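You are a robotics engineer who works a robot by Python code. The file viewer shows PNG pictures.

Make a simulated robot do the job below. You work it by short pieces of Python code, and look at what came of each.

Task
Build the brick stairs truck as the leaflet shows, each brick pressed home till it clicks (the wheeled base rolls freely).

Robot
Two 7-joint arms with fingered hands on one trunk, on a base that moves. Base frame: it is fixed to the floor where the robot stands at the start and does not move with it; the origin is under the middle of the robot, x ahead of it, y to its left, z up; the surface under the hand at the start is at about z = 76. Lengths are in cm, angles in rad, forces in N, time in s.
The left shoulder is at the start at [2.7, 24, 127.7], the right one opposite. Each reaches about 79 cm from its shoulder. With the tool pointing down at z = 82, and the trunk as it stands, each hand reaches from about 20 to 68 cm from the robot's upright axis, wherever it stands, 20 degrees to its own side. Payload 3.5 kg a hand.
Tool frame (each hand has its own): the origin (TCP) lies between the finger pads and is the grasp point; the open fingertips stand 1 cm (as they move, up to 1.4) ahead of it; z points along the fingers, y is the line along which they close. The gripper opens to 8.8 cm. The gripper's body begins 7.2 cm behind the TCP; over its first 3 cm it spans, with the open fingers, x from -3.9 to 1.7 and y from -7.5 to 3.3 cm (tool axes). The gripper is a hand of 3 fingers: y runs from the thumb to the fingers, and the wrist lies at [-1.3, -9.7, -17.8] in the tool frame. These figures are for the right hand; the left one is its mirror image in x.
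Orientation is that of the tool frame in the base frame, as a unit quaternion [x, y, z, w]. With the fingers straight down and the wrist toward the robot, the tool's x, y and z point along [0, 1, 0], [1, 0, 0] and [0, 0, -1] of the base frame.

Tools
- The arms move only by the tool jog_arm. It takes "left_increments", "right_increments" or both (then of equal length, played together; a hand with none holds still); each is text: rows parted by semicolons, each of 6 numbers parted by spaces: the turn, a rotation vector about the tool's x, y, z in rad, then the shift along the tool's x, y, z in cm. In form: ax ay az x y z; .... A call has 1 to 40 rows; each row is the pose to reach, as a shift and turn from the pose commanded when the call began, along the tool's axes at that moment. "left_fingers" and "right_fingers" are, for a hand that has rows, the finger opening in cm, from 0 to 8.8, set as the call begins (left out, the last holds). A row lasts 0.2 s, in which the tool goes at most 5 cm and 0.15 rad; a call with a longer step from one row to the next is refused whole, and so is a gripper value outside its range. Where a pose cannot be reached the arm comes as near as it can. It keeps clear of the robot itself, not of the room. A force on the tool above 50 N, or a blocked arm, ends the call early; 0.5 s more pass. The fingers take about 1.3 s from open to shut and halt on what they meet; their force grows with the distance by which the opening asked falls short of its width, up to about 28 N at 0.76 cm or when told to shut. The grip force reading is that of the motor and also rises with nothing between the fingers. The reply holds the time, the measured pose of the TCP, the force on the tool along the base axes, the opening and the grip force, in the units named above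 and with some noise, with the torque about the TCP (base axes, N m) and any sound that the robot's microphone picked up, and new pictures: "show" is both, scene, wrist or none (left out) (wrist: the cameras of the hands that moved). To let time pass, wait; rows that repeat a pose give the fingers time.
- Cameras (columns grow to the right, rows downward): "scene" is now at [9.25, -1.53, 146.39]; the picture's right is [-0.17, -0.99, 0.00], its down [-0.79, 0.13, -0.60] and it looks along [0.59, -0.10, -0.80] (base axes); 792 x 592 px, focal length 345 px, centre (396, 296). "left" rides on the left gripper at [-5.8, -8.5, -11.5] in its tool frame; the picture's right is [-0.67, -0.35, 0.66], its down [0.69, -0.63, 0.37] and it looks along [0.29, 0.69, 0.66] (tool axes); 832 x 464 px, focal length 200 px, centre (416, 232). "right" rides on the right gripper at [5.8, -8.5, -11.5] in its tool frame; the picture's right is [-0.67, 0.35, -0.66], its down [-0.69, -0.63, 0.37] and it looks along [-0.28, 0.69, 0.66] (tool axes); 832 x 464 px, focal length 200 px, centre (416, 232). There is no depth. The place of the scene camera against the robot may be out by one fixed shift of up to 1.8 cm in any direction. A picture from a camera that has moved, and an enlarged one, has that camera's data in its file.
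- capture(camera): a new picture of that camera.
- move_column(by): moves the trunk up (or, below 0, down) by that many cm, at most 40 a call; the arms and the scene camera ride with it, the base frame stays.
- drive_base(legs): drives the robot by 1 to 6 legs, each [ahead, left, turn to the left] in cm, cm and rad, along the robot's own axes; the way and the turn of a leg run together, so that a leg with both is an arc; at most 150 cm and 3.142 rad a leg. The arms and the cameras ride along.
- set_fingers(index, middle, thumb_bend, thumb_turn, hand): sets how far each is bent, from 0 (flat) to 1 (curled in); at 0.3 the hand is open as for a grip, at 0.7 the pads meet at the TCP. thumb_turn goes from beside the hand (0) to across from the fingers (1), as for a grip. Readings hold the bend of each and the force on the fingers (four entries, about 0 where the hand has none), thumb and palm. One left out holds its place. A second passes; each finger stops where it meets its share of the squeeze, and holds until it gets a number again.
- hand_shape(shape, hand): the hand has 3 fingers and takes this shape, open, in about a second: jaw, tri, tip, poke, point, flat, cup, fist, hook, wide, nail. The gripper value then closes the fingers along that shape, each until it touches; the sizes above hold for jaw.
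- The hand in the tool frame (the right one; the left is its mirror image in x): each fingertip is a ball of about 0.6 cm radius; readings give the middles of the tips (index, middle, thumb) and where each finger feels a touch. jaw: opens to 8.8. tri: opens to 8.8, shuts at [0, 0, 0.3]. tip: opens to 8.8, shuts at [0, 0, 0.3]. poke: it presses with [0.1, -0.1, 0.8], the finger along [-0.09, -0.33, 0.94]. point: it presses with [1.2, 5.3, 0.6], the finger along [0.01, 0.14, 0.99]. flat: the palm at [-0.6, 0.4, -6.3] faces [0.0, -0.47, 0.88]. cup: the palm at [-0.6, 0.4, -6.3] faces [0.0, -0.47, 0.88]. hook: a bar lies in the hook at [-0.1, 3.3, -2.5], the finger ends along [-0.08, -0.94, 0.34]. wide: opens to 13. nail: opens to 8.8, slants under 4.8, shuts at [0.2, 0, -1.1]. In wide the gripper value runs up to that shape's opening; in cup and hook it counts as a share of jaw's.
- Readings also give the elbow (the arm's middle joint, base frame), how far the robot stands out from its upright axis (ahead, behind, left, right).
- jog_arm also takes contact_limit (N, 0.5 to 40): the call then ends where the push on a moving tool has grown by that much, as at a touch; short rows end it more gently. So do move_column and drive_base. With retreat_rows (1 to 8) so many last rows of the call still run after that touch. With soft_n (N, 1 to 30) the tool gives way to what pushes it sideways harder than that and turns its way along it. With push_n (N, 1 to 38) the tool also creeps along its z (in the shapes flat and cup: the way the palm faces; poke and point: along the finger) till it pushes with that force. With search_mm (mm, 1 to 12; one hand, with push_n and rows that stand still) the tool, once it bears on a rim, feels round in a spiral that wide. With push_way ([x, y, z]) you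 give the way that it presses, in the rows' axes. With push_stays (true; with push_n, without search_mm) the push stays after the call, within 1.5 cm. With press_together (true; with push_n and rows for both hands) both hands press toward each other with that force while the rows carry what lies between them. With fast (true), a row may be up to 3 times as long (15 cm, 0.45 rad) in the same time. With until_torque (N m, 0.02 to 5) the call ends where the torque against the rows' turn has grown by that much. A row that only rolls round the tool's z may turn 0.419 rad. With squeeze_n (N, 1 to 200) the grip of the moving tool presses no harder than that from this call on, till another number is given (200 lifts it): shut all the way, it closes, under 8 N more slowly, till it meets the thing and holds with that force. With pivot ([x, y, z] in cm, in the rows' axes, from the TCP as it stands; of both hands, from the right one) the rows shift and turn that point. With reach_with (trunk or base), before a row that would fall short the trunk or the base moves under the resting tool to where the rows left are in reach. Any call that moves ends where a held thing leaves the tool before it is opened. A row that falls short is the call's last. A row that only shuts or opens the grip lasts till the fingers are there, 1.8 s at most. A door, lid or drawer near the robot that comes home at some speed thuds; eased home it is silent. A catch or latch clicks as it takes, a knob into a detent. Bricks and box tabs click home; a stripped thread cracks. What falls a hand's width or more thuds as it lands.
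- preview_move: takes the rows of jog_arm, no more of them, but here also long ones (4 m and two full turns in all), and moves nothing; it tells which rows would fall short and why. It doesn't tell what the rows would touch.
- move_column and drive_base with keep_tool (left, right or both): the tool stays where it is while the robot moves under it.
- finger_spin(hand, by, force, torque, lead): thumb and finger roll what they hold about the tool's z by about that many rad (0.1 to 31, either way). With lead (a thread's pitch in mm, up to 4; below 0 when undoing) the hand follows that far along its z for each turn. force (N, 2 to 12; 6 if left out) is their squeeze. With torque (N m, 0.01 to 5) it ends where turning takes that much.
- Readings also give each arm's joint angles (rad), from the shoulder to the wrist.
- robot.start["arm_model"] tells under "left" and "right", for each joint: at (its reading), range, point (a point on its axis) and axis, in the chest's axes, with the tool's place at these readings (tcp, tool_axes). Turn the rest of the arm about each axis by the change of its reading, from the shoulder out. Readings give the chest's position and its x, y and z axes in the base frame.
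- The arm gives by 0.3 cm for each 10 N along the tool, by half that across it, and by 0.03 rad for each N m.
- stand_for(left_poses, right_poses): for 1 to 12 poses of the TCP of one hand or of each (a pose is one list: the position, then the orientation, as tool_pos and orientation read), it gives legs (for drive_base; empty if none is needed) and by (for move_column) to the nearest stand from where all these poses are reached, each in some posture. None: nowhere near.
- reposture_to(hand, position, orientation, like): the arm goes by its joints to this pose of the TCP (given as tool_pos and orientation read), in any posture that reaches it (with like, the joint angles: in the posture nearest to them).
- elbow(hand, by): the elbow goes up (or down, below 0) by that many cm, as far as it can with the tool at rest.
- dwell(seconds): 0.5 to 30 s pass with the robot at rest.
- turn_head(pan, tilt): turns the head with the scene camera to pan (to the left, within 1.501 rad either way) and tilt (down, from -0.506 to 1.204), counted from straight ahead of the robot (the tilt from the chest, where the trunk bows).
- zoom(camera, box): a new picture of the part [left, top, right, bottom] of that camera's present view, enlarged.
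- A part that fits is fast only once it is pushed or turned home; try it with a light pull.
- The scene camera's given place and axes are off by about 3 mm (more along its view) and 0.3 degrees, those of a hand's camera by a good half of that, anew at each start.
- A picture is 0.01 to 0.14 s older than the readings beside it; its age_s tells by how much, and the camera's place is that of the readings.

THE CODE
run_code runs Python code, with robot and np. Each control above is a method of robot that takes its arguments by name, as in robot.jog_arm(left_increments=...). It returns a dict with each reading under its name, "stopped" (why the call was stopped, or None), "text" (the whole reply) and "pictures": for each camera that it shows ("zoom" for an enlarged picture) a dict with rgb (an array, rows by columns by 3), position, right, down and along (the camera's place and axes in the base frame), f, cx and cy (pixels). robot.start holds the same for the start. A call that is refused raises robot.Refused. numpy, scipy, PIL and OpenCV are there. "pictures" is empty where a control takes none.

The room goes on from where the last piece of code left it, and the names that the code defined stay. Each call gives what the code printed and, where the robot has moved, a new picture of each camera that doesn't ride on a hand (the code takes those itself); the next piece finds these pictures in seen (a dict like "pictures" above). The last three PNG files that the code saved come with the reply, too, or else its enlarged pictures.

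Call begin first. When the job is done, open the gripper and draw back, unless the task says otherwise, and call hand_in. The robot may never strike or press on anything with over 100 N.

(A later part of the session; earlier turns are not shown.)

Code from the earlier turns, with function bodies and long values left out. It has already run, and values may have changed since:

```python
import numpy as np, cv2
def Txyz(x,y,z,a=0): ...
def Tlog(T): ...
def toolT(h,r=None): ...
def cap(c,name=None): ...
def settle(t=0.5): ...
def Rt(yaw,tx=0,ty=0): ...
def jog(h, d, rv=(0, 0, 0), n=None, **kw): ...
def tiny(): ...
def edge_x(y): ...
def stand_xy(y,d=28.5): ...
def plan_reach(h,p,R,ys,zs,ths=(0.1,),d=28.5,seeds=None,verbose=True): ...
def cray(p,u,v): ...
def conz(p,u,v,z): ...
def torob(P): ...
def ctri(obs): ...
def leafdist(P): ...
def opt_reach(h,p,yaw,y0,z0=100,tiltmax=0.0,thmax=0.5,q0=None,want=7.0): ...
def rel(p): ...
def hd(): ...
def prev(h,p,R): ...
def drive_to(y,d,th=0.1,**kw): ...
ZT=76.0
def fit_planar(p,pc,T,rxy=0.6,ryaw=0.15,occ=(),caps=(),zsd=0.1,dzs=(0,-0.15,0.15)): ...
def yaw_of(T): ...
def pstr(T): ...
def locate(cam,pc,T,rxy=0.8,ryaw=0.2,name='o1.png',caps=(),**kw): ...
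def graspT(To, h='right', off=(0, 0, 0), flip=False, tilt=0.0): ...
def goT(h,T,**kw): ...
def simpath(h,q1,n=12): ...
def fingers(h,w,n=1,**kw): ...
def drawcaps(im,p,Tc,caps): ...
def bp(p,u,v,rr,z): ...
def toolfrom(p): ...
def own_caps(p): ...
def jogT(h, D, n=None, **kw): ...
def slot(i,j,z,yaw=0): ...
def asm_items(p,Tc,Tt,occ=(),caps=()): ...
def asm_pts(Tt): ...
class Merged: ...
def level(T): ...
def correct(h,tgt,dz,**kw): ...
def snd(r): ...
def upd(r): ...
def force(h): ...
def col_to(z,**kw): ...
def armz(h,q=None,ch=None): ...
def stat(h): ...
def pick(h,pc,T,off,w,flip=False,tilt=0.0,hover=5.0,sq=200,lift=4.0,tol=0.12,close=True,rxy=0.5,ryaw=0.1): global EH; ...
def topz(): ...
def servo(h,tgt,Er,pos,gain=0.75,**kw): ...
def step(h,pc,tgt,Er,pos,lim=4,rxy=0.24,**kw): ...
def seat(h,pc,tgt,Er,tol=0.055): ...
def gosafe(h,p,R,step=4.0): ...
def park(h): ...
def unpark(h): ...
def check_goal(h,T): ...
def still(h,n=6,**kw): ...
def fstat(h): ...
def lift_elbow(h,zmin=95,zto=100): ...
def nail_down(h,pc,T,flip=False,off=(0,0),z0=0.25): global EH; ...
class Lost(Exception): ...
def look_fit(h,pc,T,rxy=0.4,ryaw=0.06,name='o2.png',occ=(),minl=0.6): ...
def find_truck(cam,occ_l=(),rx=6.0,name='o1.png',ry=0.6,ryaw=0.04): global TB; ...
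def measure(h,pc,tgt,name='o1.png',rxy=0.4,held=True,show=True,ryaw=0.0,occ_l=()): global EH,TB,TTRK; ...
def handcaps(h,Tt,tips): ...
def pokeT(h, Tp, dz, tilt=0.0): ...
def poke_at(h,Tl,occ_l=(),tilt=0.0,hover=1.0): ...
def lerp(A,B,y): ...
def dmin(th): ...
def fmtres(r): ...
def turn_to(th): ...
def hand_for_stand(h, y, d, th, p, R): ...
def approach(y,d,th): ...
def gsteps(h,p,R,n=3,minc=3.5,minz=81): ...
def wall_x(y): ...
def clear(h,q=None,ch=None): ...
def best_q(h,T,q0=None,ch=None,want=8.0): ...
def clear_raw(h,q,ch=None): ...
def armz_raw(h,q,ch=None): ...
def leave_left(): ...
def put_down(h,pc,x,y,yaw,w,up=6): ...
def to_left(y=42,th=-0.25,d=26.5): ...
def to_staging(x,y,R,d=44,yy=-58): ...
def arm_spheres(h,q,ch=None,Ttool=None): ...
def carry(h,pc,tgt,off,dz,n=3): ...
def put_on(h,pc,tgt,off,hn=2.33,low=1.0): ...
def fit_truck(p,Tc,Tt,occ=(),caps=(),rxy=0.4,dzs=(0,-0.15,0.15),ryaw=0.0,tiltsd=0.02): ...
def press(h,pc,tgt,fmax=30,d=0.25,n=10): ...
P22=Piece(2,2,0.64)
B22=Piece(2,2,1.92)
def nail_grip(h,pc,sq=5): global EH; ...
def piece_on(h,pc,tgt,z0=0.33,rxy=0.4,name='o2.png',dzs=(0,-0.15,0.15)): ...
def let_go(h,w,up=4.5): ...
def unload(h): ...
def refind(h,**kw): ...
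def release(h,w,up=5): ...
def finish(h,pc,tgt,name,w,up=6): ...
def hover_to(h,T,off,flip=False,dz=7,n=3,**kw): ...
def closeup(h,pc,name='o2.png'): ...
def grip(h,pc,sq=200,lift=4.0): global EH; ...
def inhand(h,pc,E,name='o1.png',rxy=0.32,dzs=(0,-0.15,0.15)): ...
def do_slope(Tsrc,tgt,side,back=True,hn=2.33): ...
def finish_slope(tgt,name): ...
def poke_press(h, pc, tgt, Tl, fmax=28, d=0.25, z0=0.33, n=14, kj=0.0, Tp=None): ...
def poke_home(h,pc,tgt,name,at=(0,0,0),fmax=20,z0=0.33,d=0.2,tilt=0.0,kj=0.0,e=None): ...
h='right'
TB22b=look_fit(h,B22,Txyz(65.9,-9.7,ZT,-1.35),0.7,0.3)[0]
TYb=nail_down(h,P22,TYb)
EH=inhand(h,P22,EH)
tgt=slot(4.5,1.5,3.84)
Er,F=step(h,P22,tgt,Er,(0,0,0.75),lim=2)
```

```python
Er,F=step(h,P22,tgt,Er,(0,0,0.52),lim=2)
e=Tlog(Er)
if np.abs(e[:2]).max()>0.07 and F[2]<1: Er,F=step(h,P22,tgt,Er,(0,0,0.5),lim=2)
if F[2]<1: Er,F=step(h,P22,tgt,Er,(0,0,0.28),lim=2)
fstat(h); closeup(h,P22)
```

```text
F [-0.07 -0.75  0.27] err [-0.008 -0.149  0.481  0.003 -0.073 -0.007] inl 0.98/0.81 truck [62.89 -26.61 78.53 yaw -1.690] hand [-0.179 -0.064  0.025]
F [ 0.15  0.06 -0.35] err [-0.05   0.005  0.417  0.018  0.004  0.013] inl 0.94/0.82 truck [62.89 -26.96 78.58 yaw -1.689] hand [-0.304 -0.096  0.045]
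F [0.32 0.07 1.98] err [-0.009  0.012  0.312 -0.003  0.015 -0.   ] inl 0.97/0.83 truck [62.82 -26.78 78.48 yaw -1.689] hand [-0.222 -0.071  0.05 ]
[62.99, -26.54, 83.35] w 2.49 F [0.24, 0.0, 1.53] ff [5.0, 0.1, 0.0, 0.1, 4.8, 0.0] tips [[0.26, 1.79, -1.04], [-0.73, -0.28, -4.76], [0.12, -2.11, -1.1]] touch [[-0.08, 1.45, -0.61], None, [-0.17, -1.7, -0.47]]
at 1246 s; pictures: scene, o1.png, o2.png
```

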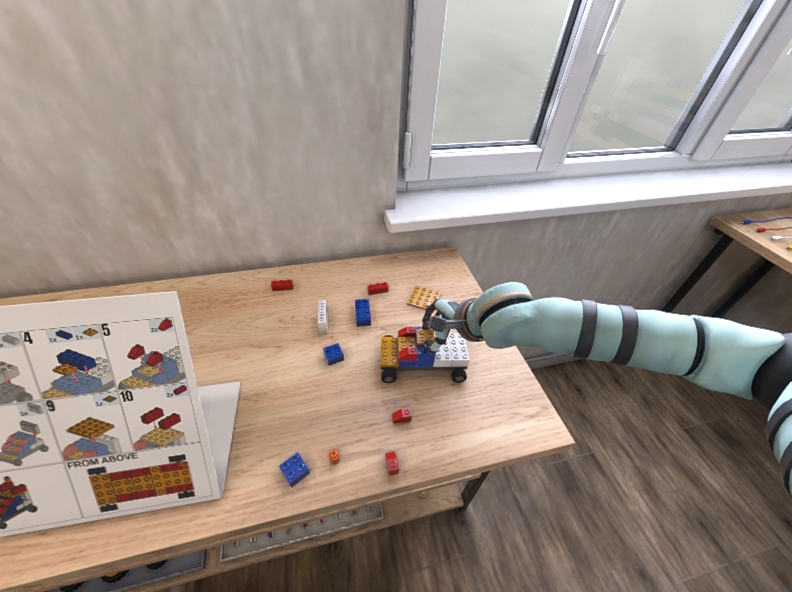

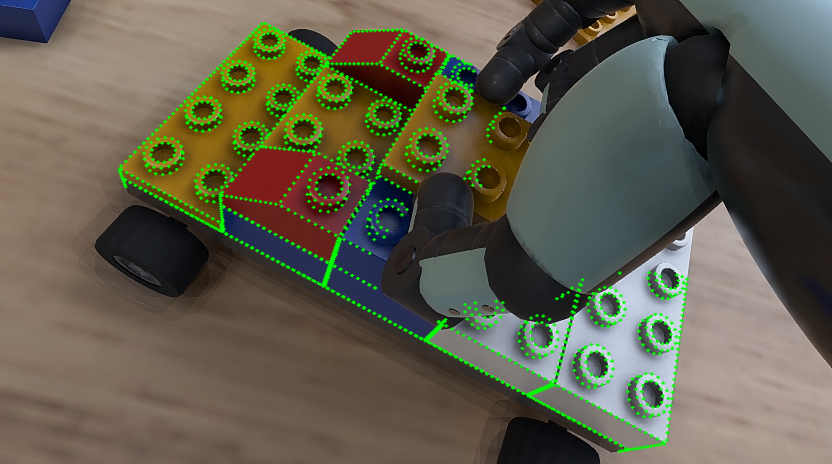

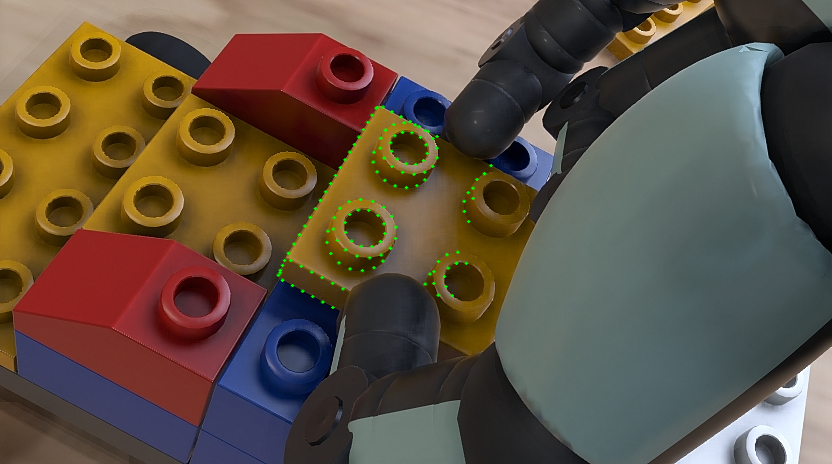

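```python
let_go(h,3.8); e,inl=piece_on(h,P22,tgt)
if inl>0.7 and np.abs(e[:2]).max()<0.12 and e[2]<0.42:
    ok=poke_home(h,P22,tgt,'Y22b',at=(0,0,0.2),fmax=22,d=0.2,tilt=-0.15,kj=0.05); print(ok)
```

```text
[-0.3, -0.17, 0.03] [0.1, 0.1, 0.1, 0.0, 0.0, 0.1]
truck [62.75 -26.81 78.58 yaw -1.687] inl 0.82 [ 0.002 -0.003  0.   ]
piece [-0.001  0.     0.33  -0.007  0.008 -0.   ] inl 0.96
poke off [-0.212 -0.021  1.651]
poke off [-0.01  -0.104  0.48 ]
poke off [ 0.079 -0.029  0.043]
F [-0.19 -0.04  0.34] piece [ 0.024  0.036  0.262 -0.045 -0.032 -0.001] inl 0.94 tip [-0.01   0.168  0.404] truck [62.67 -26.93 78.54 yaw -1.688] tilt [ 0.002 -0.002]
F [-0.39  0.2   2.99] piece [ 0.023  0.039  0.26  -0.048 -0.033 -0.001] inl 0.96 tip [-0.127 -0.028  0.481] truck [62.90 -26.96 78.44 yaw -1.689] tilt [ 0.002 -0.001]
F [0.26 0.45 5.64] piece [ 0.027  0.04   0.217 -0.089 -0.081 -0.   ] inl 0.94 tip [-0.197  0.139  0.378] truck [62.76 -26.99 78.43 yaw -1.689] tilt [-0. -0.]
F [ 2.4  -0.69  6.58] piece [ 0.034  0.044  0.161 -0.043 -0.092 -0.   ] inl 0.98 tip [-0.158 -0.189  0.315] truck [62.76 -27.12 78.53 yaw -1.689] tilt [ 0.002 -0.001]
F [-0.82  0.    9.75] piece [ 0.031  0.038  0.15  -0.039 -0.089 -0.001] inl 0.96 tip [-0.112 -0.031  0.194] truck [62.87 -27.00 78.52 yaw -1.688] tilt [ 0.    -0.001]
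   >> 1264.1 heard: click
F [-2.98  0.42 12.23] CLICKED
truck [62.96 -26.86 78.53 yaw -1.689] inl 0.81 [-0.  0.  0.]
True
at 1272 s; pictures: scene, o2.png, o1.png
```

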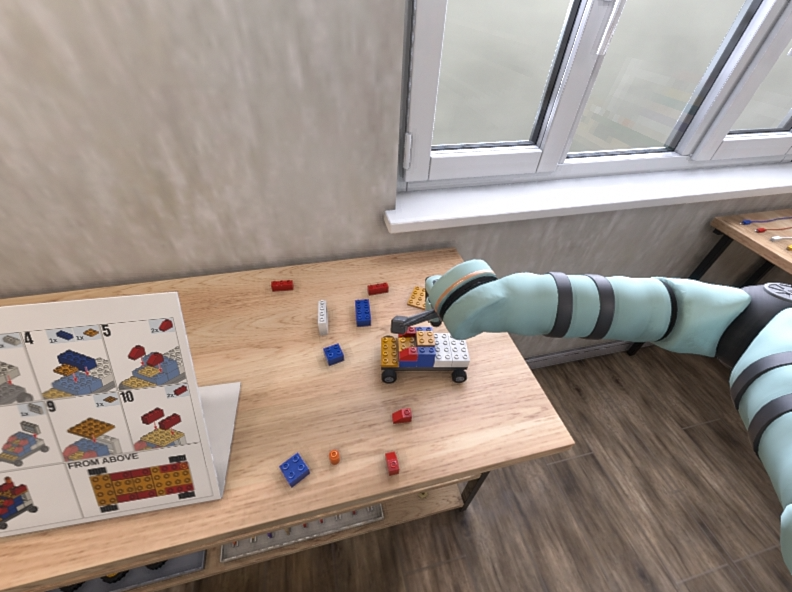

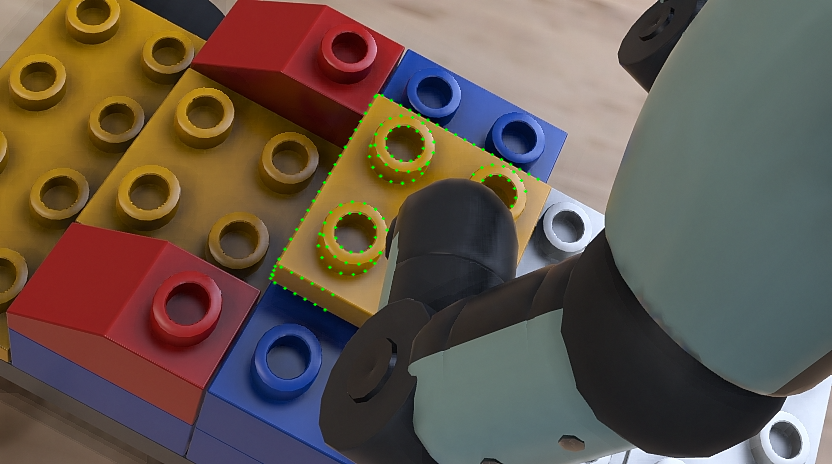

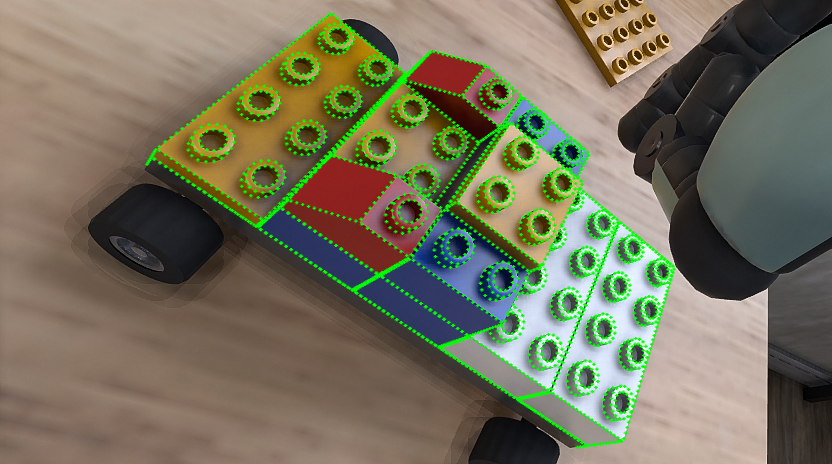

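```python
upd(robot.hand_shape(shape='jaw',hand=h)); fingers(h,5.0,squeeze_n=200)
hover_to(h,TB22b,(-0.15,0,1.55),dz=9)
TB22b=pick(h,B22,TB22b,(-0.15,0,1.55),5.0,hover=4.5)
tgt=slot(6.5,2.5,1.92)
ok,Er=put_on(h,B22,tgt,(0.45,0),hn=2.95); fstat(h); closeup(h,B22)
```

```text
right tcp [65.94, -9.52, 86.46] elbow [46.67, -40.82, 104.99] q [1.33, 0.623, -1.147, 1.602, 1.157, -1.477, 1.522] leaf (10.7, 'cam') armz 95.0
right tcp [65.96, -9.87, 81.64] elbow [46.12, -40.54, 102.95] q [1.271, 0.597, -1.199, 1.546, 1.045, -1.367, 1.503] leaf (11.3, 'cam') armz 90.3
right [66.29 -10.05 75.82 yaw -1.266] inl 0.97 in tool [-0.115  0.117  5.845]
right [66.15 -9.93 75.83 yaw -1.267] inl 0.98 in tool [-0.071  0.063  3.773]
right [66.14 -9.96 75.99 yaw -1.265] inl 0.97 in tool [-0.035  0.057  1.707]
right [66.19 -10.02 75.91 yaw -1.267] inl 0.97 in tool [-0.195 -0.101  1.547]
right tcp [66.17, -9.77, 77.48] elbow [45.38, -39.51, 100.54] q [1.213, 0.543, -1.223, 1.45, 0.946, -1.272, 1.468] leaf (11.9, 'cam') armz 86.0
F [0.09, 0.06, -0.11]
grip 2.17 [19.8, 9.4, 0.0, 0.0, 27.6, 0.0] [[-0.01, 1.77, 0.36], [-1.06, 1.63, 0.32], [0.23, -2.0, 0.25]] [0.05, -0.07, 0.31]
[20.1, 10.7, 0.0, 0.0, 29.2, 0.0]
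in hand [-0.007 -0.032  0.058] [-0.448 -0.08   1.443] inl 0.95
right tcp [63.87, -30.45, 87.74] elbow [39.49, -56.08, 108.58] q [1.127, 1.189, -1.054, 1.991, 1.211, -1.489, 1.759] leaf (28.7, 'cam') armz 96.3
Traceback (most recent call last):
  File "code140", line 5, in <module>
    ok,Er=put_on(h,B22,tgt,(0.45,0),hn=2.95); fstat(h); closeup(h,B22)
          ~~~~~~^^^^^^^^^^^^^^^^^^^^^^^^^^^^
  File "code98", line 9, in put_on
    Er=carry(h,pc,tgt,off,hn+0.9)
  File "code98", line 7, in carry
    return measure(h,pc,tgt,rxy=0.56)
  File "code74", line 32, in measure
    if it['inl']<0.5 or ih['inl']<0.55: raise Lost('fits %.2f %.2f'%(ih['inl'],it['inl']))
                                        ^^^^^^^^^^^^^^^^^^^^^^^^^^^^^^^^^^^^^^^^^^^^^^^^^^
Lost: fits 0.49 0.81
at 1291 s; pictures: scene, o2.png, o1.png
```

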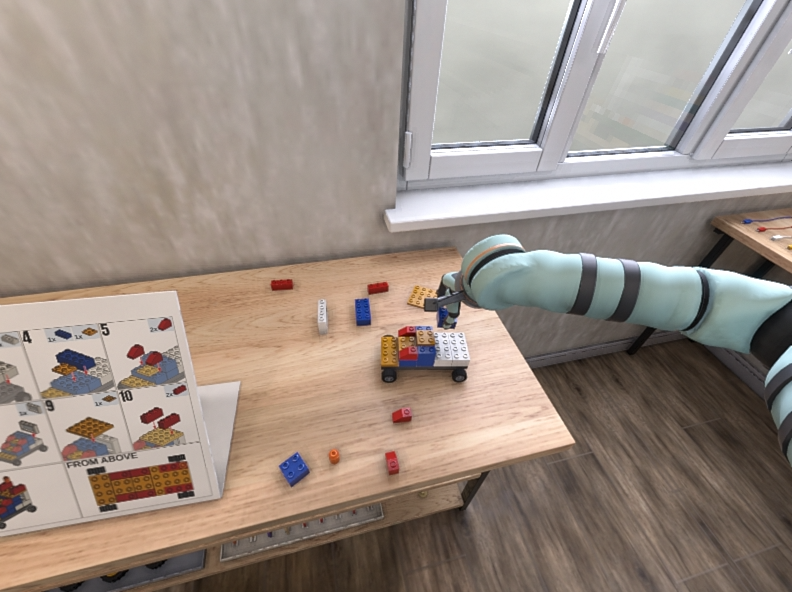

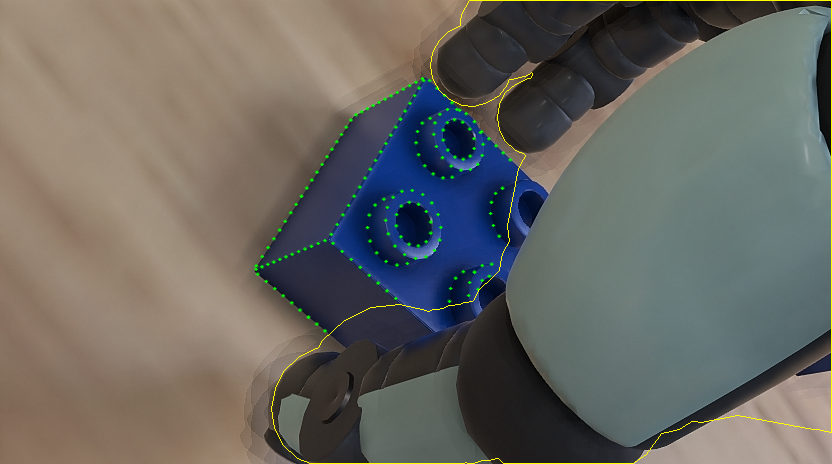

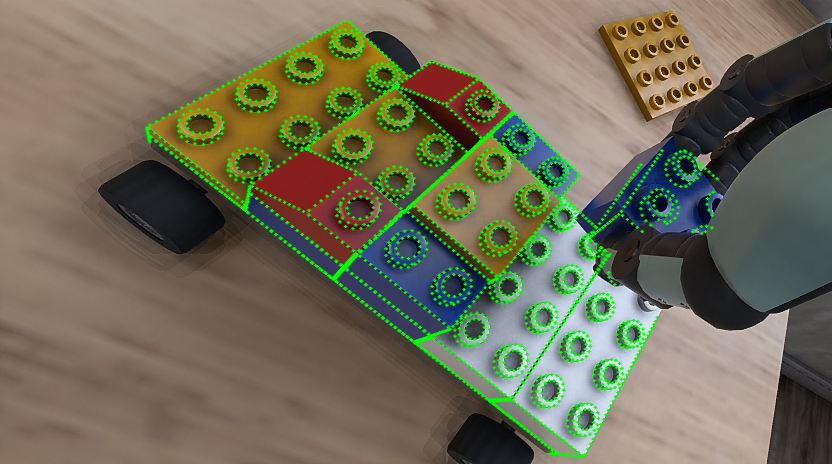

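```python
fstat(h); EH=inhand(h,B22,EH,rxy=0.5)
```

```text
[63.86, -30.45, 87.73] w 2.01 F [-0.31, -0.14, 0.0] ff [16.7, 9.6, 0.1, 0.0, 26.3, 0.0] tips [[0.4, 1.64, 0.3], [-0.92, 1.66, 0.25], [-0.14, -1.88, 0.18]] touch [[0.35, 1.59, 0.28], [-0.81, 1.62, 0.48], [-0.08, -1.53, 0.14]]
in hand [ 0.055 -0.006 -0.129] [-0.37   0.098  1.534] inl 0.95
at 1292 s; pictures: scene, o1.png
```

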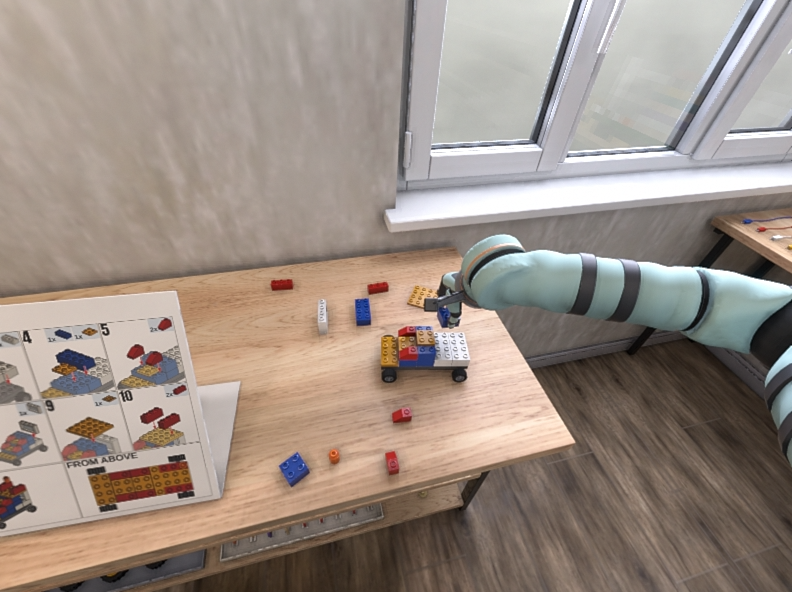

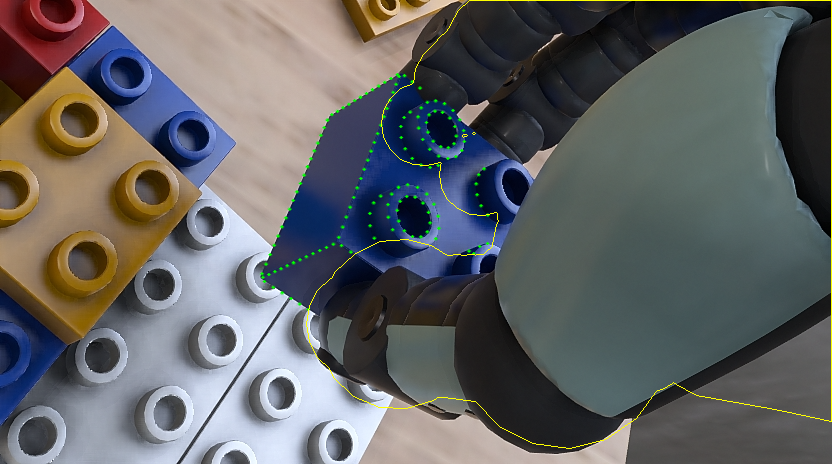

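```python
for k in range(3): fstat(h)
still(h,3,w=0,squeeze_n=16)
for k in range(4): fstat(h)
EH=inhand(h,B22,EH,rxy=0.5)
```

```text
[63.86, -30.45, 87.73] w 2.03 F [-0.2, 0.16, -0.14] ff [17.8, 9.6, 0.1, 0.1, 27.5, 0.1] tips [[0.86, 1.59, 0.26], [-1.01, 1.57, 0.3], [0.19, -1.91, 0.11]] touch [[0.89, 1.64, 0.45], [-1.04, 1.51, 0.39], [0.22, -1.65, 0.28]]
[63.86, -30.45, 87.73] w 2.03 F [0.51, 0.47, 0.13] ff [17.9, 9.7, 0.0, 0.0, 27.5, 0.0] tips [[0.86, 1.59, 0.26], [-1.01, 1.57, 0.3], [0.19, -1.91, 0.11]] touch [[0.88, 1.68, 0.38], [-0.99, 1.49, 0.36], [0.16, -1.56, 0.23]]
[63.86, -30.45, 87.73] w 2.03 F [0.09, -0.23, 0.1] ff [17.8, 9.8, 0.1, 0.1, 27.7, 0.0] tips [[0.86, 1.59, 0.26], [-1.01, 1.57, 0.3], [0.25, -1.99, 0.2]] touch [[1.04, 1.64, 0.44], [-0.98, 1.49, 0.45], [0.17, -1.66, 0.29]]
[63.86, -30.45, 87.73] w 2.27 F [0.06, 0.18, -0.13] ff [10.2, 5.5, 0.1, 0.1, 15.7, 0.1] tips [[0.37, 1.73, 0.27], [-0.95, 1.69, 0.36], [0.25, -1.99, 0.2]] touch [[0.43, 1.62, 0.22], [-0.7, 1.49, 0.62], [0.09, -1.58, 0.22]]
[63.86, -30.45, 87.73] w 2.2 F [-0.22, -0.13, -0.01] ff [9.2, 4.9, 0.0, 0.0, 14.2, 0.0] tips [[0.37, 1.73, 0.27], [-0.95, 1.69, 0.36], [-0.06, -1.95, 0.22]] touch [[0.44, 1.54, 0.29], [-0.81, 1.55, 0.45], [0.0, -1.55, 0.33]]
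[63.86, -30.45, 87.73] w 2.21 F [-0.29, -0.13, -0.18] ff [9.3, 4.9, 0.0, 0.1, 14.2, 0.0] tips [[0.37, 1.73, 0.27], [-0.95, 1.69, 0.36], [-0.06, -1.95, 0.22]] touch [[0.38, 1.68, 0.23], [-0.94, 1.47, 0.37], [-0.03, -1.57, 0.29]]
[63.86, -30.45, 87.73] w 2.21 F [-0.06, 0.23, -0.27] ff [9.3, 4.9, 0.1, 0.0, 14.2, 0.1] tips [[0.37, 1.73, 0.27], [-0.95, 1.69, 0.36], [-0.06, -1.95, 0.22]] touch [[0.43, 1.57, 0.31], [-0.94, 1.53, 0.36], [-0.06, -1.63, 0.31]]
in hand [ 0.033 -0.005  0.088] [-0.368 -0.03   1.562] inl 0.93
at 1297 s; pictures: scene, o1.png
```

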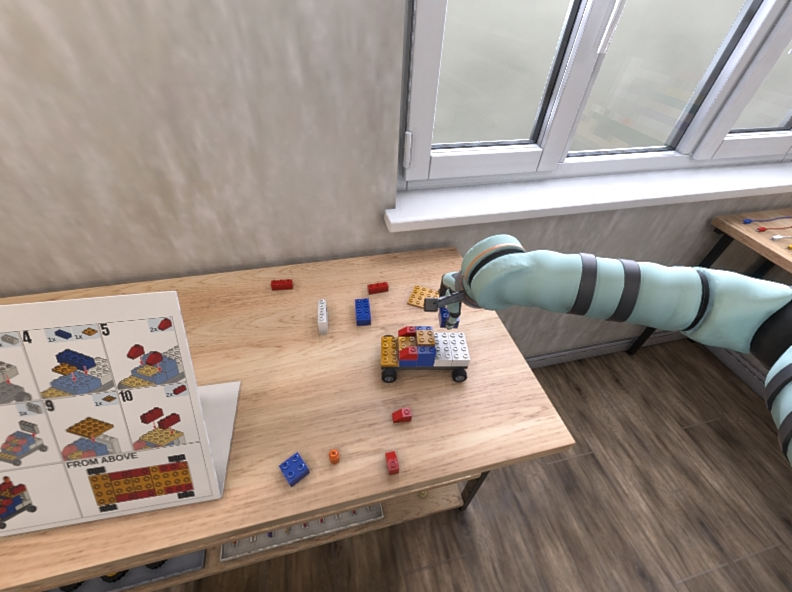

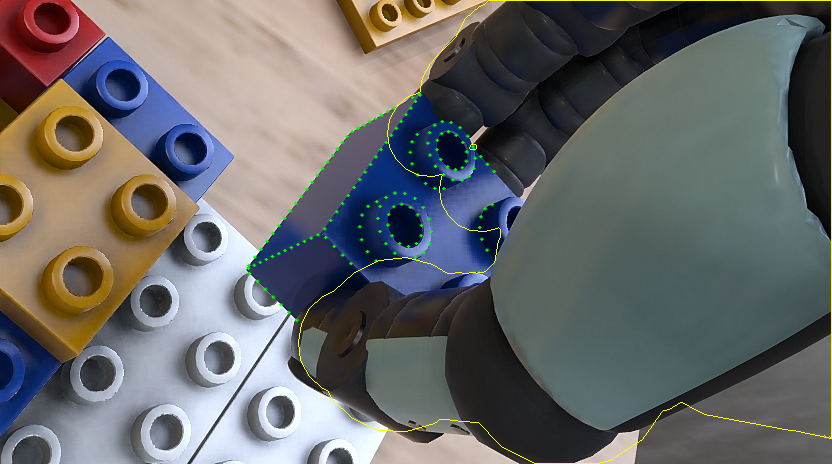

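```python
Er=measure(h,B22,tgt)
Er,F=step(h,B22,tgt,Er,(0.5,0,3.3))
Er,F=step(h,B22,tgt,Er,(0.45,0,2.0))
Er,F=step(h,B22,tgt,Er,(0.35,0,1.0)); fstat(h); closeup(h,B22)
```

```text
err [ 0.61  -0.163  5.039 -0.039  0.022 -0.028] inl 0.93/0.81 truck [62.77 -26.81 78.47 yaw -1.690] hand [-0.368 -0.026  1.567]
F [ 0.09 -0.08 -0.02] err [ 0.459 -0.074  3.311 -0.001  0.003  0.004] inl 0.90/0.80 truck [62.93 -26.79 78.46 yaw -1.688] hand [-0.365 -0.034  1.556]
F [-0.11  0.02 -0.15] err [ 0.467 -0.015  2.18   0.     0.003  0.009] inl 0.92/0.79 truck [62.84 -26.83 78.46 yaw -1.688] hand [-0.367 -0.032  1.552]
F [-0.1   0.29  0.05] err [ 0.388  0.118  1.05   0.     0.006 -0.001] inl 0.94/0.78 truck [62.90 -26.79 78.50 yaw -1.687] hand [-0.366 -0.021  1.565]
[64.19, -30.16, 83.71] w 2.2 F [-0.2, -0.08, -0.22] ff [9.3, 4.9, 0.1, 0.0, 14.2, 0.0] tips [[0.37, 1.73, 0.27], [-0.95, 1.69, 0.36], [-0.06, -1.95, 0.22]] touch [[0.37, 1.66, 0.32], [-0.93, 1.48, 0.32], [-0.1, -1.65, 0.27]]
at 1302 s; pictures: scene, o1.png, o2.png
```

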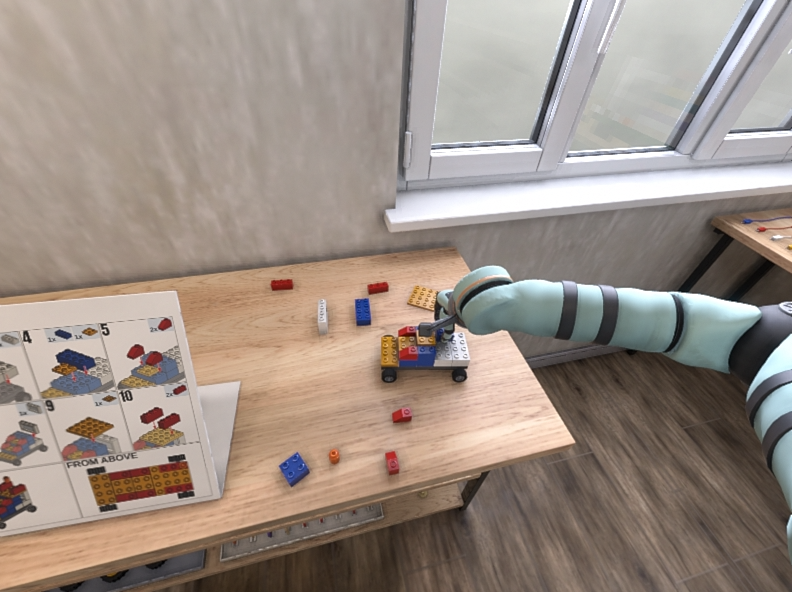

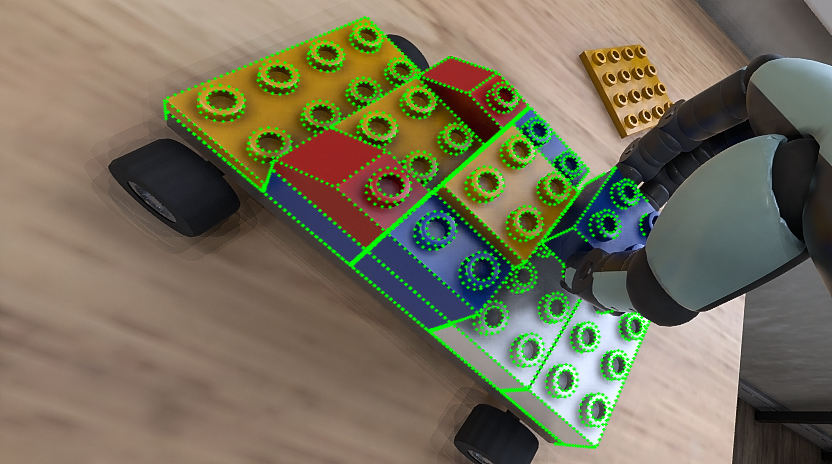

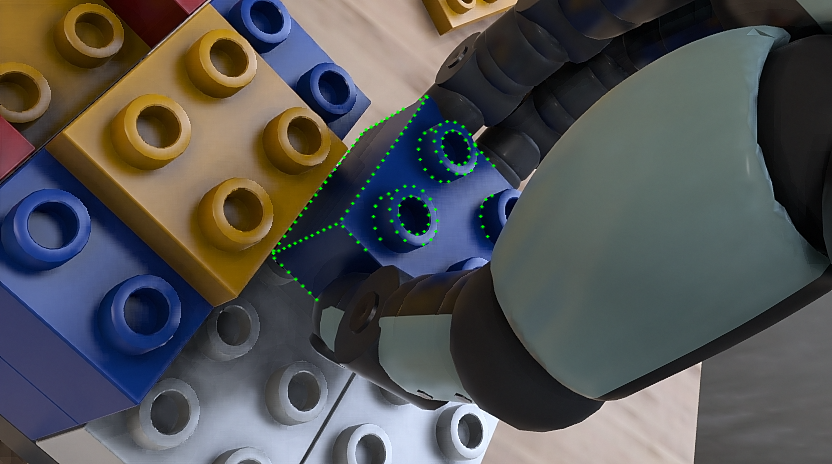

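```python
Er,F=seat(h,B22,tgt,Er); e=Tlog(Er); fstat(h)
if np.abs(e[:2]).max()<0.11 and e[2]<0.42 and abs(e[5])<0.04:
    ok,Er=press(h,B22,tgt,fmax=16,d=0.2,n=7); fstat(h)
closeup(h,B22)
```

```text
F [-0.14 -0.29 -0.36] err [-0.05  -0.066  0.63  -0.003  0.003 -0.001] inl 0.89/0.78 truck [62.95 -26.75 78.66 yaw -1.689] hand [-0.33  -0.059  1.526]
F [-0.27 -0.19  0.05] err [ 0.039  0.03   0.459 -0.002  0.001  0.002] inl 0.86/0.78 truck [62.82 -26.73 78.52 yaw -1.688] hand [-0.346 -0.04   1.544]
F [-0.24  0.04  2.93] err [ 0.001  0.029  0.308  0.003 -0.002  0.001] inl 0.92/0.78 truck [62.78 -26.71 78.46 yaw -1.687] hand [-0.352 -0.044  1.519]
[64.16, -29.67, 82.84] w 2.21 F [0.42, -0.04, 2.78] ff [9.5, 5.1, 0.1, 0.0, 14.7, 0.0] tips [[0.37, 1.73, 0.27], [-0.95, 1.69, 0.36], [-0.06, -1.95, 0.22]] touch [[0.36, 1.56, 0.3], [-0.94, 1.5, 0.42], [-0.07, -1.59, 0.27]]
F [ 0.2  -0.17  6.45] err [ 0.003  0.045  0.274  0.005 -0.005  0.008] inl 0.86/0.78 truck [62.83 -26.91 78.40 yaw -1.688] hand [-0.363 -0.025  1.496]
F [0.26 0.27 8.52] err [ 0.011  0.027  0.253  0.003 -0.018  0.005] inl 0.96/0.78 truck [62.81 -26.78 78.49 yaw -1.689] hand [-0.334 -0.038  1.462]
F [ 0.58 -0.49 11.89] err [ 0.009  0.036  0.222  0.008 -0.016  0.007] inl 0.92/0.78 truck [62.86 -26.73 78.44 yaw -1.689] hand [-0.327 -0.015  1.424]
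F [-0.45 -0.05 13.66] err [ 0.013  0.04   0.129  0.008 -0.017  0.006] inl 0.92/0.79 truck [62.90 -26.57 78.46 yaw -1.686] hand [-0.321 -0.021  1.435]
F [ 1.07 -0.38 19.02] err [ 0.017  0.056  0.097  0.007 -0.015  0.008] inl 0.93/0.79 truck [62.87 -26.66 78.42 yaw -1.687] hand [-0.323  0.04   1.443]
[64.1, -29.75, 82.54] w 2.4 F [1.17, -0.24, 19.28] ff [11.2, 5.7, 0.0, 0.0, 23.8, 0.0] tips [[0.63, 1.71, 0.36], [-0.95, 1.69, 0.36], [-0.07, -1.97, 0.15]] touch [[0.68, 1.74, 0.36], [-0.77, 1.6, 0.44], [0.05, -1.79, 0.58]]
at 1311 s; pictures: scene, o1.png, o2.png
```

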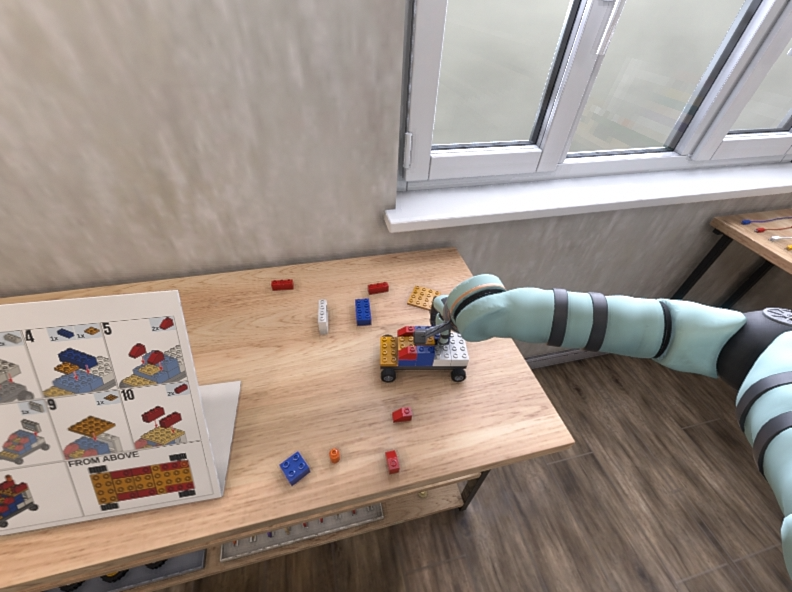

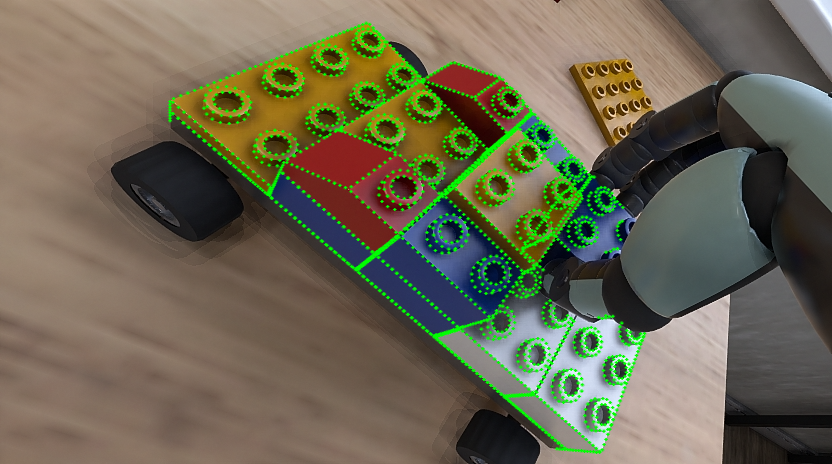

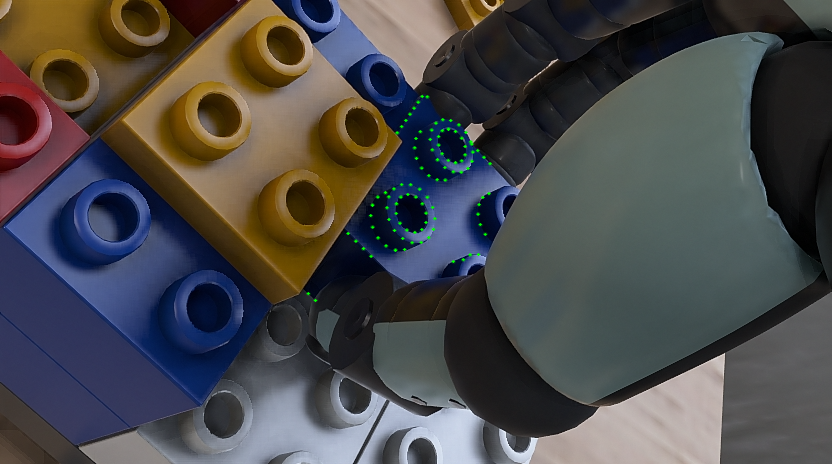

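```python
release(h,3.7,5); settle(); e,inl=piece_on(h,B22,tgt,0.1)
if inl>0.7 and np.abs(e[:2]).max()<0.12 and e[2]<0.42:
    ok=poke_home(h,B22,tgt,'B22far',at=(0,0,0.2),fmax=22,d=0.2,z0=max(e[2],0.05),tilt=-0.1,kj=0.0); print(ok)
```

```text
released 3.58 [0.06, -0.16, -0.03] [0.0, 0.1, 0.0, 0.0, 0.0, 0.1]
truck [62.84 -26.79 78.38 yaw -1.687] inl 0.79 [ 0. -0.  0.]
piece [ 0.033  0.041  0.083  0.001 -0.023  0.005] inl 0.93
poke off [-0.103 -0.032  1.918]
poke off [-0.056 -0.099  0.554]
poke off [-0.006  0.128  0.034]
poke off [ 0.061 -0.061 -0.059]
F [-0.06  0.07  0.81] piece [ 0.045  0.03   0.122  0.001 -0.035  0.   ] inl 0.95 tip [-0.106  0.109  0.552] truck [62.76 -27.16 78.44 yaw -1.688] tilt [ 0. -0.]
F [ 0.06 -0.07  3.57] piece [ 0.036  0.026  0.128  0.002 -0.033  0.003] inl 0.97 tip [-0.092  0.092  0.509] truck [62.76 -27.20 78.45 yaw -1.688] tilt [0. 0.]
F [ 0.86 -0.04  8.61] piece [ 0.045  0.028  0.116 -0.005 -0.038 -0.002] inl 0.95 tip [-0.147  0.075  0.479] truck [62.80 -27.09 78.48 yaw -1.687] tilt [ 0.001 -0.001]
F [ 0.02  0.1  10.22] piece [ 0.035  0.027  0.081 -0.03  -0.034 -0.003] inl 0.96 tip [-0.17   0.03   0.497] truck [62.81 -27.16 78.48 yaw -1.687] tilt [ 0.    -0.001]
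F [-0.05 -0.02 13.29] piece [ 0.008 -0.001  0.095 -0.037 -0.024  0.01 ] inl 0.99 tip [-0.159  0.028  0.49 ] truck [62.73 -27.05 78.45 yaw -1.687] tilt [ 0.    -0.001]
F [-0.26 -0.06 15.12] piece [ 0.039  0.031  0.019 -0.035 -0.008 -0.005] inl 0.95 tip [-0.079 -0.059  0.458] truck [62.80 -26.99 78.48 yaw -1.687] tilt [ 0.    -0.002]
   >> 1335.5 heard: click
F [ 0.26  0.19 18.55] CLICKED
truck [62.88 -26.94 78.49 yaw -1.692] inl 0.80 [ 0.002 -0.001  0.   ]
True
at 1342 s; pictures: scene, o2.png, o1.png
```

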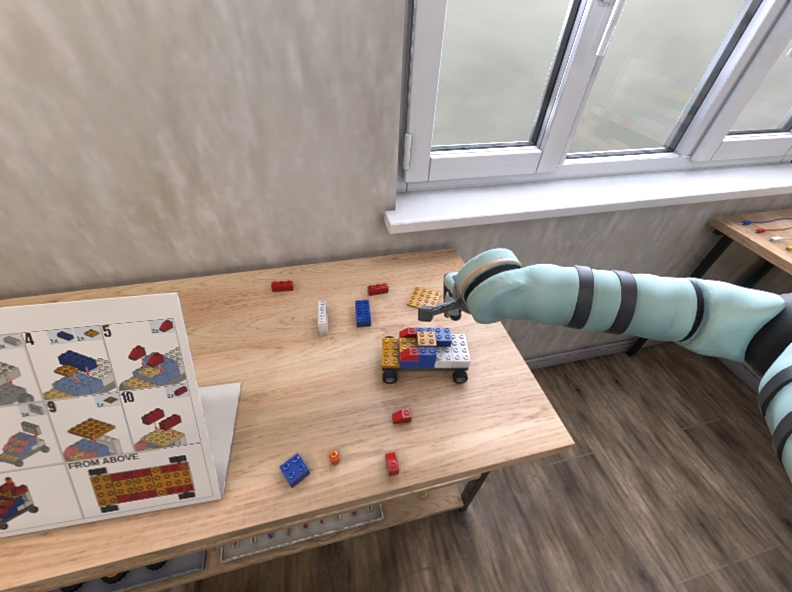

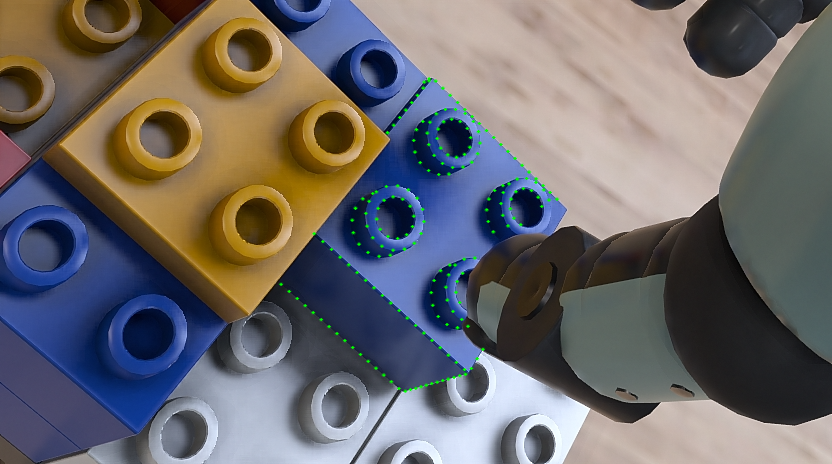

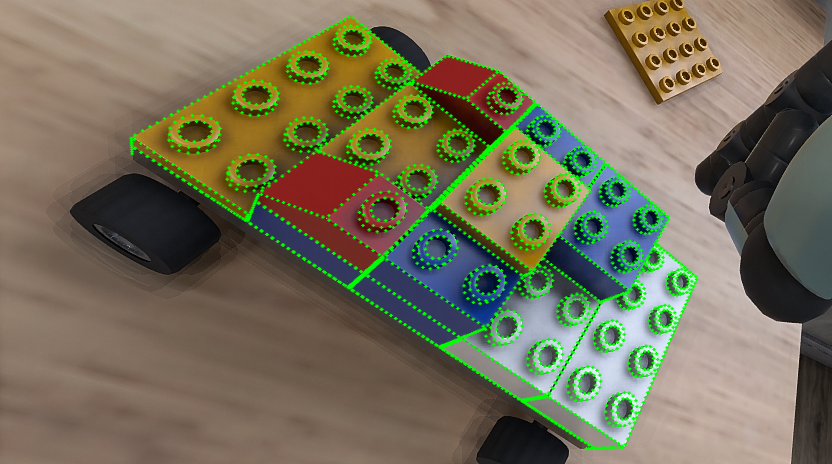

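```python
p=cap('scene')
def ray(p,u,v,z):
    d=np.array(p['along'])+np.array(p['right'])*(u-p['cx'])/p['f']+np.array(p['down'])*(v-p['cy'])/p['f']; o=np.array(p['position']); return o+d*(z-o[2])/d[2]
print(ray(p,294,466,78),ray(p,335,456,78),ray(p,393,463,77.5),ray(p,402,414,77.5))
c=ray(p,294,468,77.3)
TB22a=locate('scene',B22,Txyz(c[0],c[1],ZT,0.6),1.0,0.4,name='o1.png')
for k in range(4):
    T=TB22a@Txyz(0,0,0,k*np.pi/2); y=np.arctan2(T[1,1],T[0,1])
    if abs(y)<1.6: print(k,y,best_q(h,graspT(T,h,(0,0,1.1)))[1],'|',best_q(h,graspT(T,h,(0,0,9)))[1])
```

```text
[46.964 -3.167 78.   ] [47.631 -9.224 78.   ] [ 45.628 -17.92   77.5  ] [ 53.355 -20.564  77.5  ]
scene [47.03 -3.00 75.84 yaw 0.578] inl 0.35 s 0.27
2 -0.993227616897912 err 3.44 (-0.1, 'cam') armz 84.2 q [ 0.54 -0.3  -0.71  1.47  0.56 -2.76  2.9 ] el [ 26. -22.  87.] | err 7.80 (2.6, 'cam') armz 88.1 q [ 0.53 -0.3  -0.68  1.64  0.47 -2.76  2.77] el [ 26. -23.  86.]
3 0.5775687098969845 err 0.07 (6.3, 'fing') armz 85.3 q [ 1.11  0.44 -1.37  1.93  0.84 -1.6   1.76] el [ 43. -38.  97.] | err 0.09 (5.7, 'fing') armz 93.2 q [ 1.27  0.49 -1.29  2.07  1.1  -1.78  1.87] el [ 46. -37. 102.]
at 1342 s; pictures: o1.png
```

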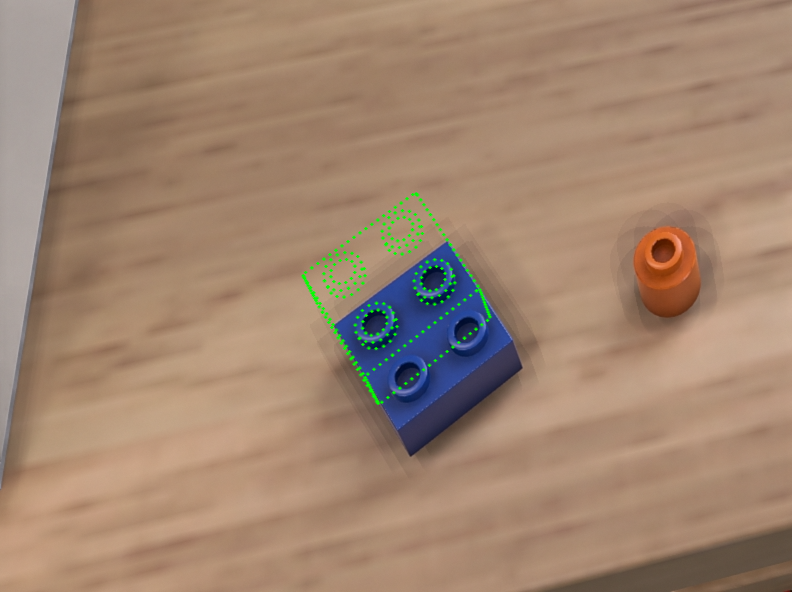

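```python
TB22a=locate('scene',B22,Txyz(45.7,-3.9,ZT,0.578-np.pi/2),0.6,0.1,name=None)
upd(robot.hand_shape(shape='nail',hand=h)); fingers(h,4.3,squeeze_n=5)
jog(h,[0,0,2])
hover_to(h,TB22a,(0,0,1.1),dz=9,n=4)
TB22a=pick(h,B22,TB22a,(0,0,1.05),4.3,hover=5,close=False,rxy=0.9,tol=0.1); fstat(h)
```

```text
scene [45.71 -3.86 75.80 yaw -0.999] inl 0.82 s 0.62
right tcp [46.02, -3.95, 85.93] elbow [46.35, -38.01, 102.02] q [1.279, 0.511, -1.281, 2.14, 1.154, -1.843, 1.929] leaf (6.9, 'fing') armz 94.4
right tcp [45.65, -3.63, 81.82] elbow [45.01, -37.94, 99.39] q [1.199, 0.482, -1.344, 2.086, 1.0, -1.775, 1.899] leaf (6.4, 'fing') armz 90.3
right [45.67 -3.82 75.98 yaw -1.000] inl 0.97 in tool [-0.017  0.008  5.898]
right [45.75 -3.62 75.89 yaw -1.002] inl 0.97 in tool [-0.105  0.112  3.248]
right [45.55 -3.82 75.90 yaw -1.003] inl 0.96 in tool [0.187 0.021 0.94 ]
right [45.68 -3.84 75.89 yaw -1.003] inl 0.97 in tool [-0.109 -0.107  1.019]
right [45.80 -3.80 75.78 yaw -1.001] inl 0.98 in tool [-0.063 -0.001  1.163]
right [45.58 -3.78 75.84 yaw -1.003] inl 0.96 in tool [0.058 0.015 1.103]
right tcp [45.79, -3.8, 77.03] elbow [43.53, -38.46, 96.89] q [1.117, 0.464, -1.405, 1.993, 0.841, -1.646, 1.838] leaf (6.6, 'fing') armz 85.5
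F [-0.28, 0.29, 0.12]
[45.78, -3.79, 77.03] w 4.35 F [-0.01, -0.16, -0.05] ff [0.0, 0.0, 0.0, 0.0, 0.0, 0.0] tips [[0.01, 2.74, -1.07], [-0.8, -0.33, -4.05], [-0.02, -2.84, -1.1]] touch None
at 1359 s; pictures: scene, o2.png
```

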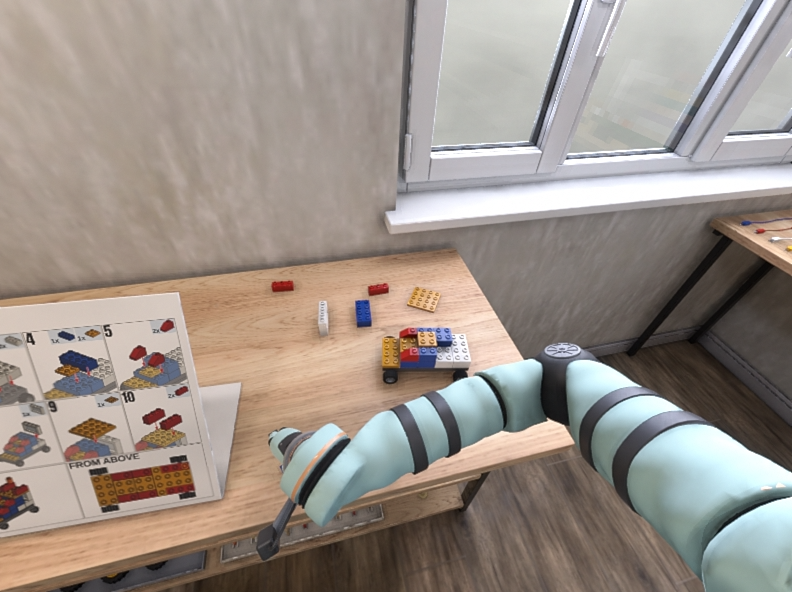

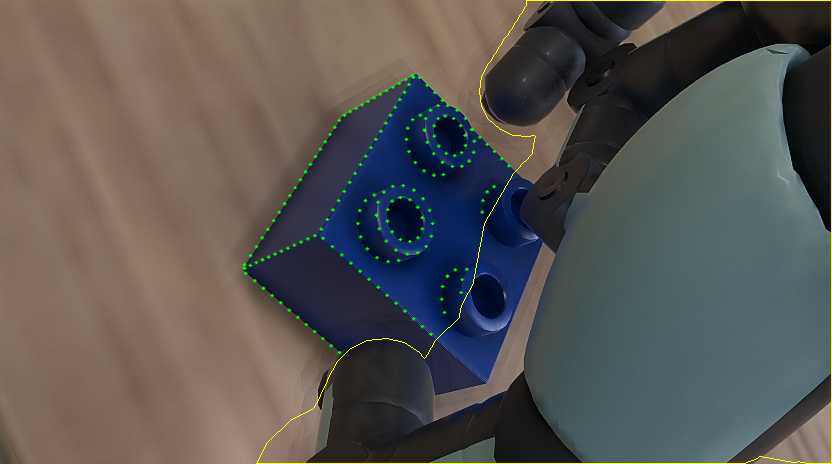

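```python
still(h,8,w=0,squeeze_n=5); fstat(h); jog(h,[0,0,0.8],n=1); fstat(h); EH=inhand(h,B22,EH)
settle(4); fstat(h); EH=inhand(h,B22,EH); print((toolT(h)@EH)[:3,3])
```

```text
[45.65, -3.83, 76.94] w 2.62 F [0.01, -0.68, 1.48] ff [5.6, 0.0, 0.0, 0.0, 6.0, 0.1] tips [[0.22, 1.82, -1.01], [-0.77, -0.28, -4.81], [0.14, -2.19, -1.09]] touch [[0.02, 1.41, -0.65], None, [0.03, -1.75, -0.76]]
[45.74, -3.89, 77.81] w 2.56 F [0.23, -0.48, 0.25] ff [4.4, 0.1, 0.0, 0.1, 4.3, 0.0] tips [[0.22, 1.82, -1.01], [-0.77, -0.28, -4.81], [0.09, -2.09, -1.13]] touch [[-0.2, 1.44, -0.68], None, [-0.21, -1.71, -0.49]]
in hand [-0.021 -0.144 -0.084] [-0.005 -0.214  1.125] inl 0.48
Traceback (most recent call last):
  File "code148", line 1, in <module>
    still(h,8,w=0,squeeze_n=5); fstat(h); jog(h,[0,0,0.8],n=1); fstat(h); EH=inhand(h,B22,EH)
                                                                             ~~~~~~^^^^^^^^^^
  File "code113", line 16, in inhand
    if info['inl']<0.55: raise Lost('in-hand fit poor')
                         ^^^^^^^^^^^^^^^^^^^^^^^^^^^^^^
Lost: in-hand fit poor
at 1364 s; pictures: scene, o1.png
```

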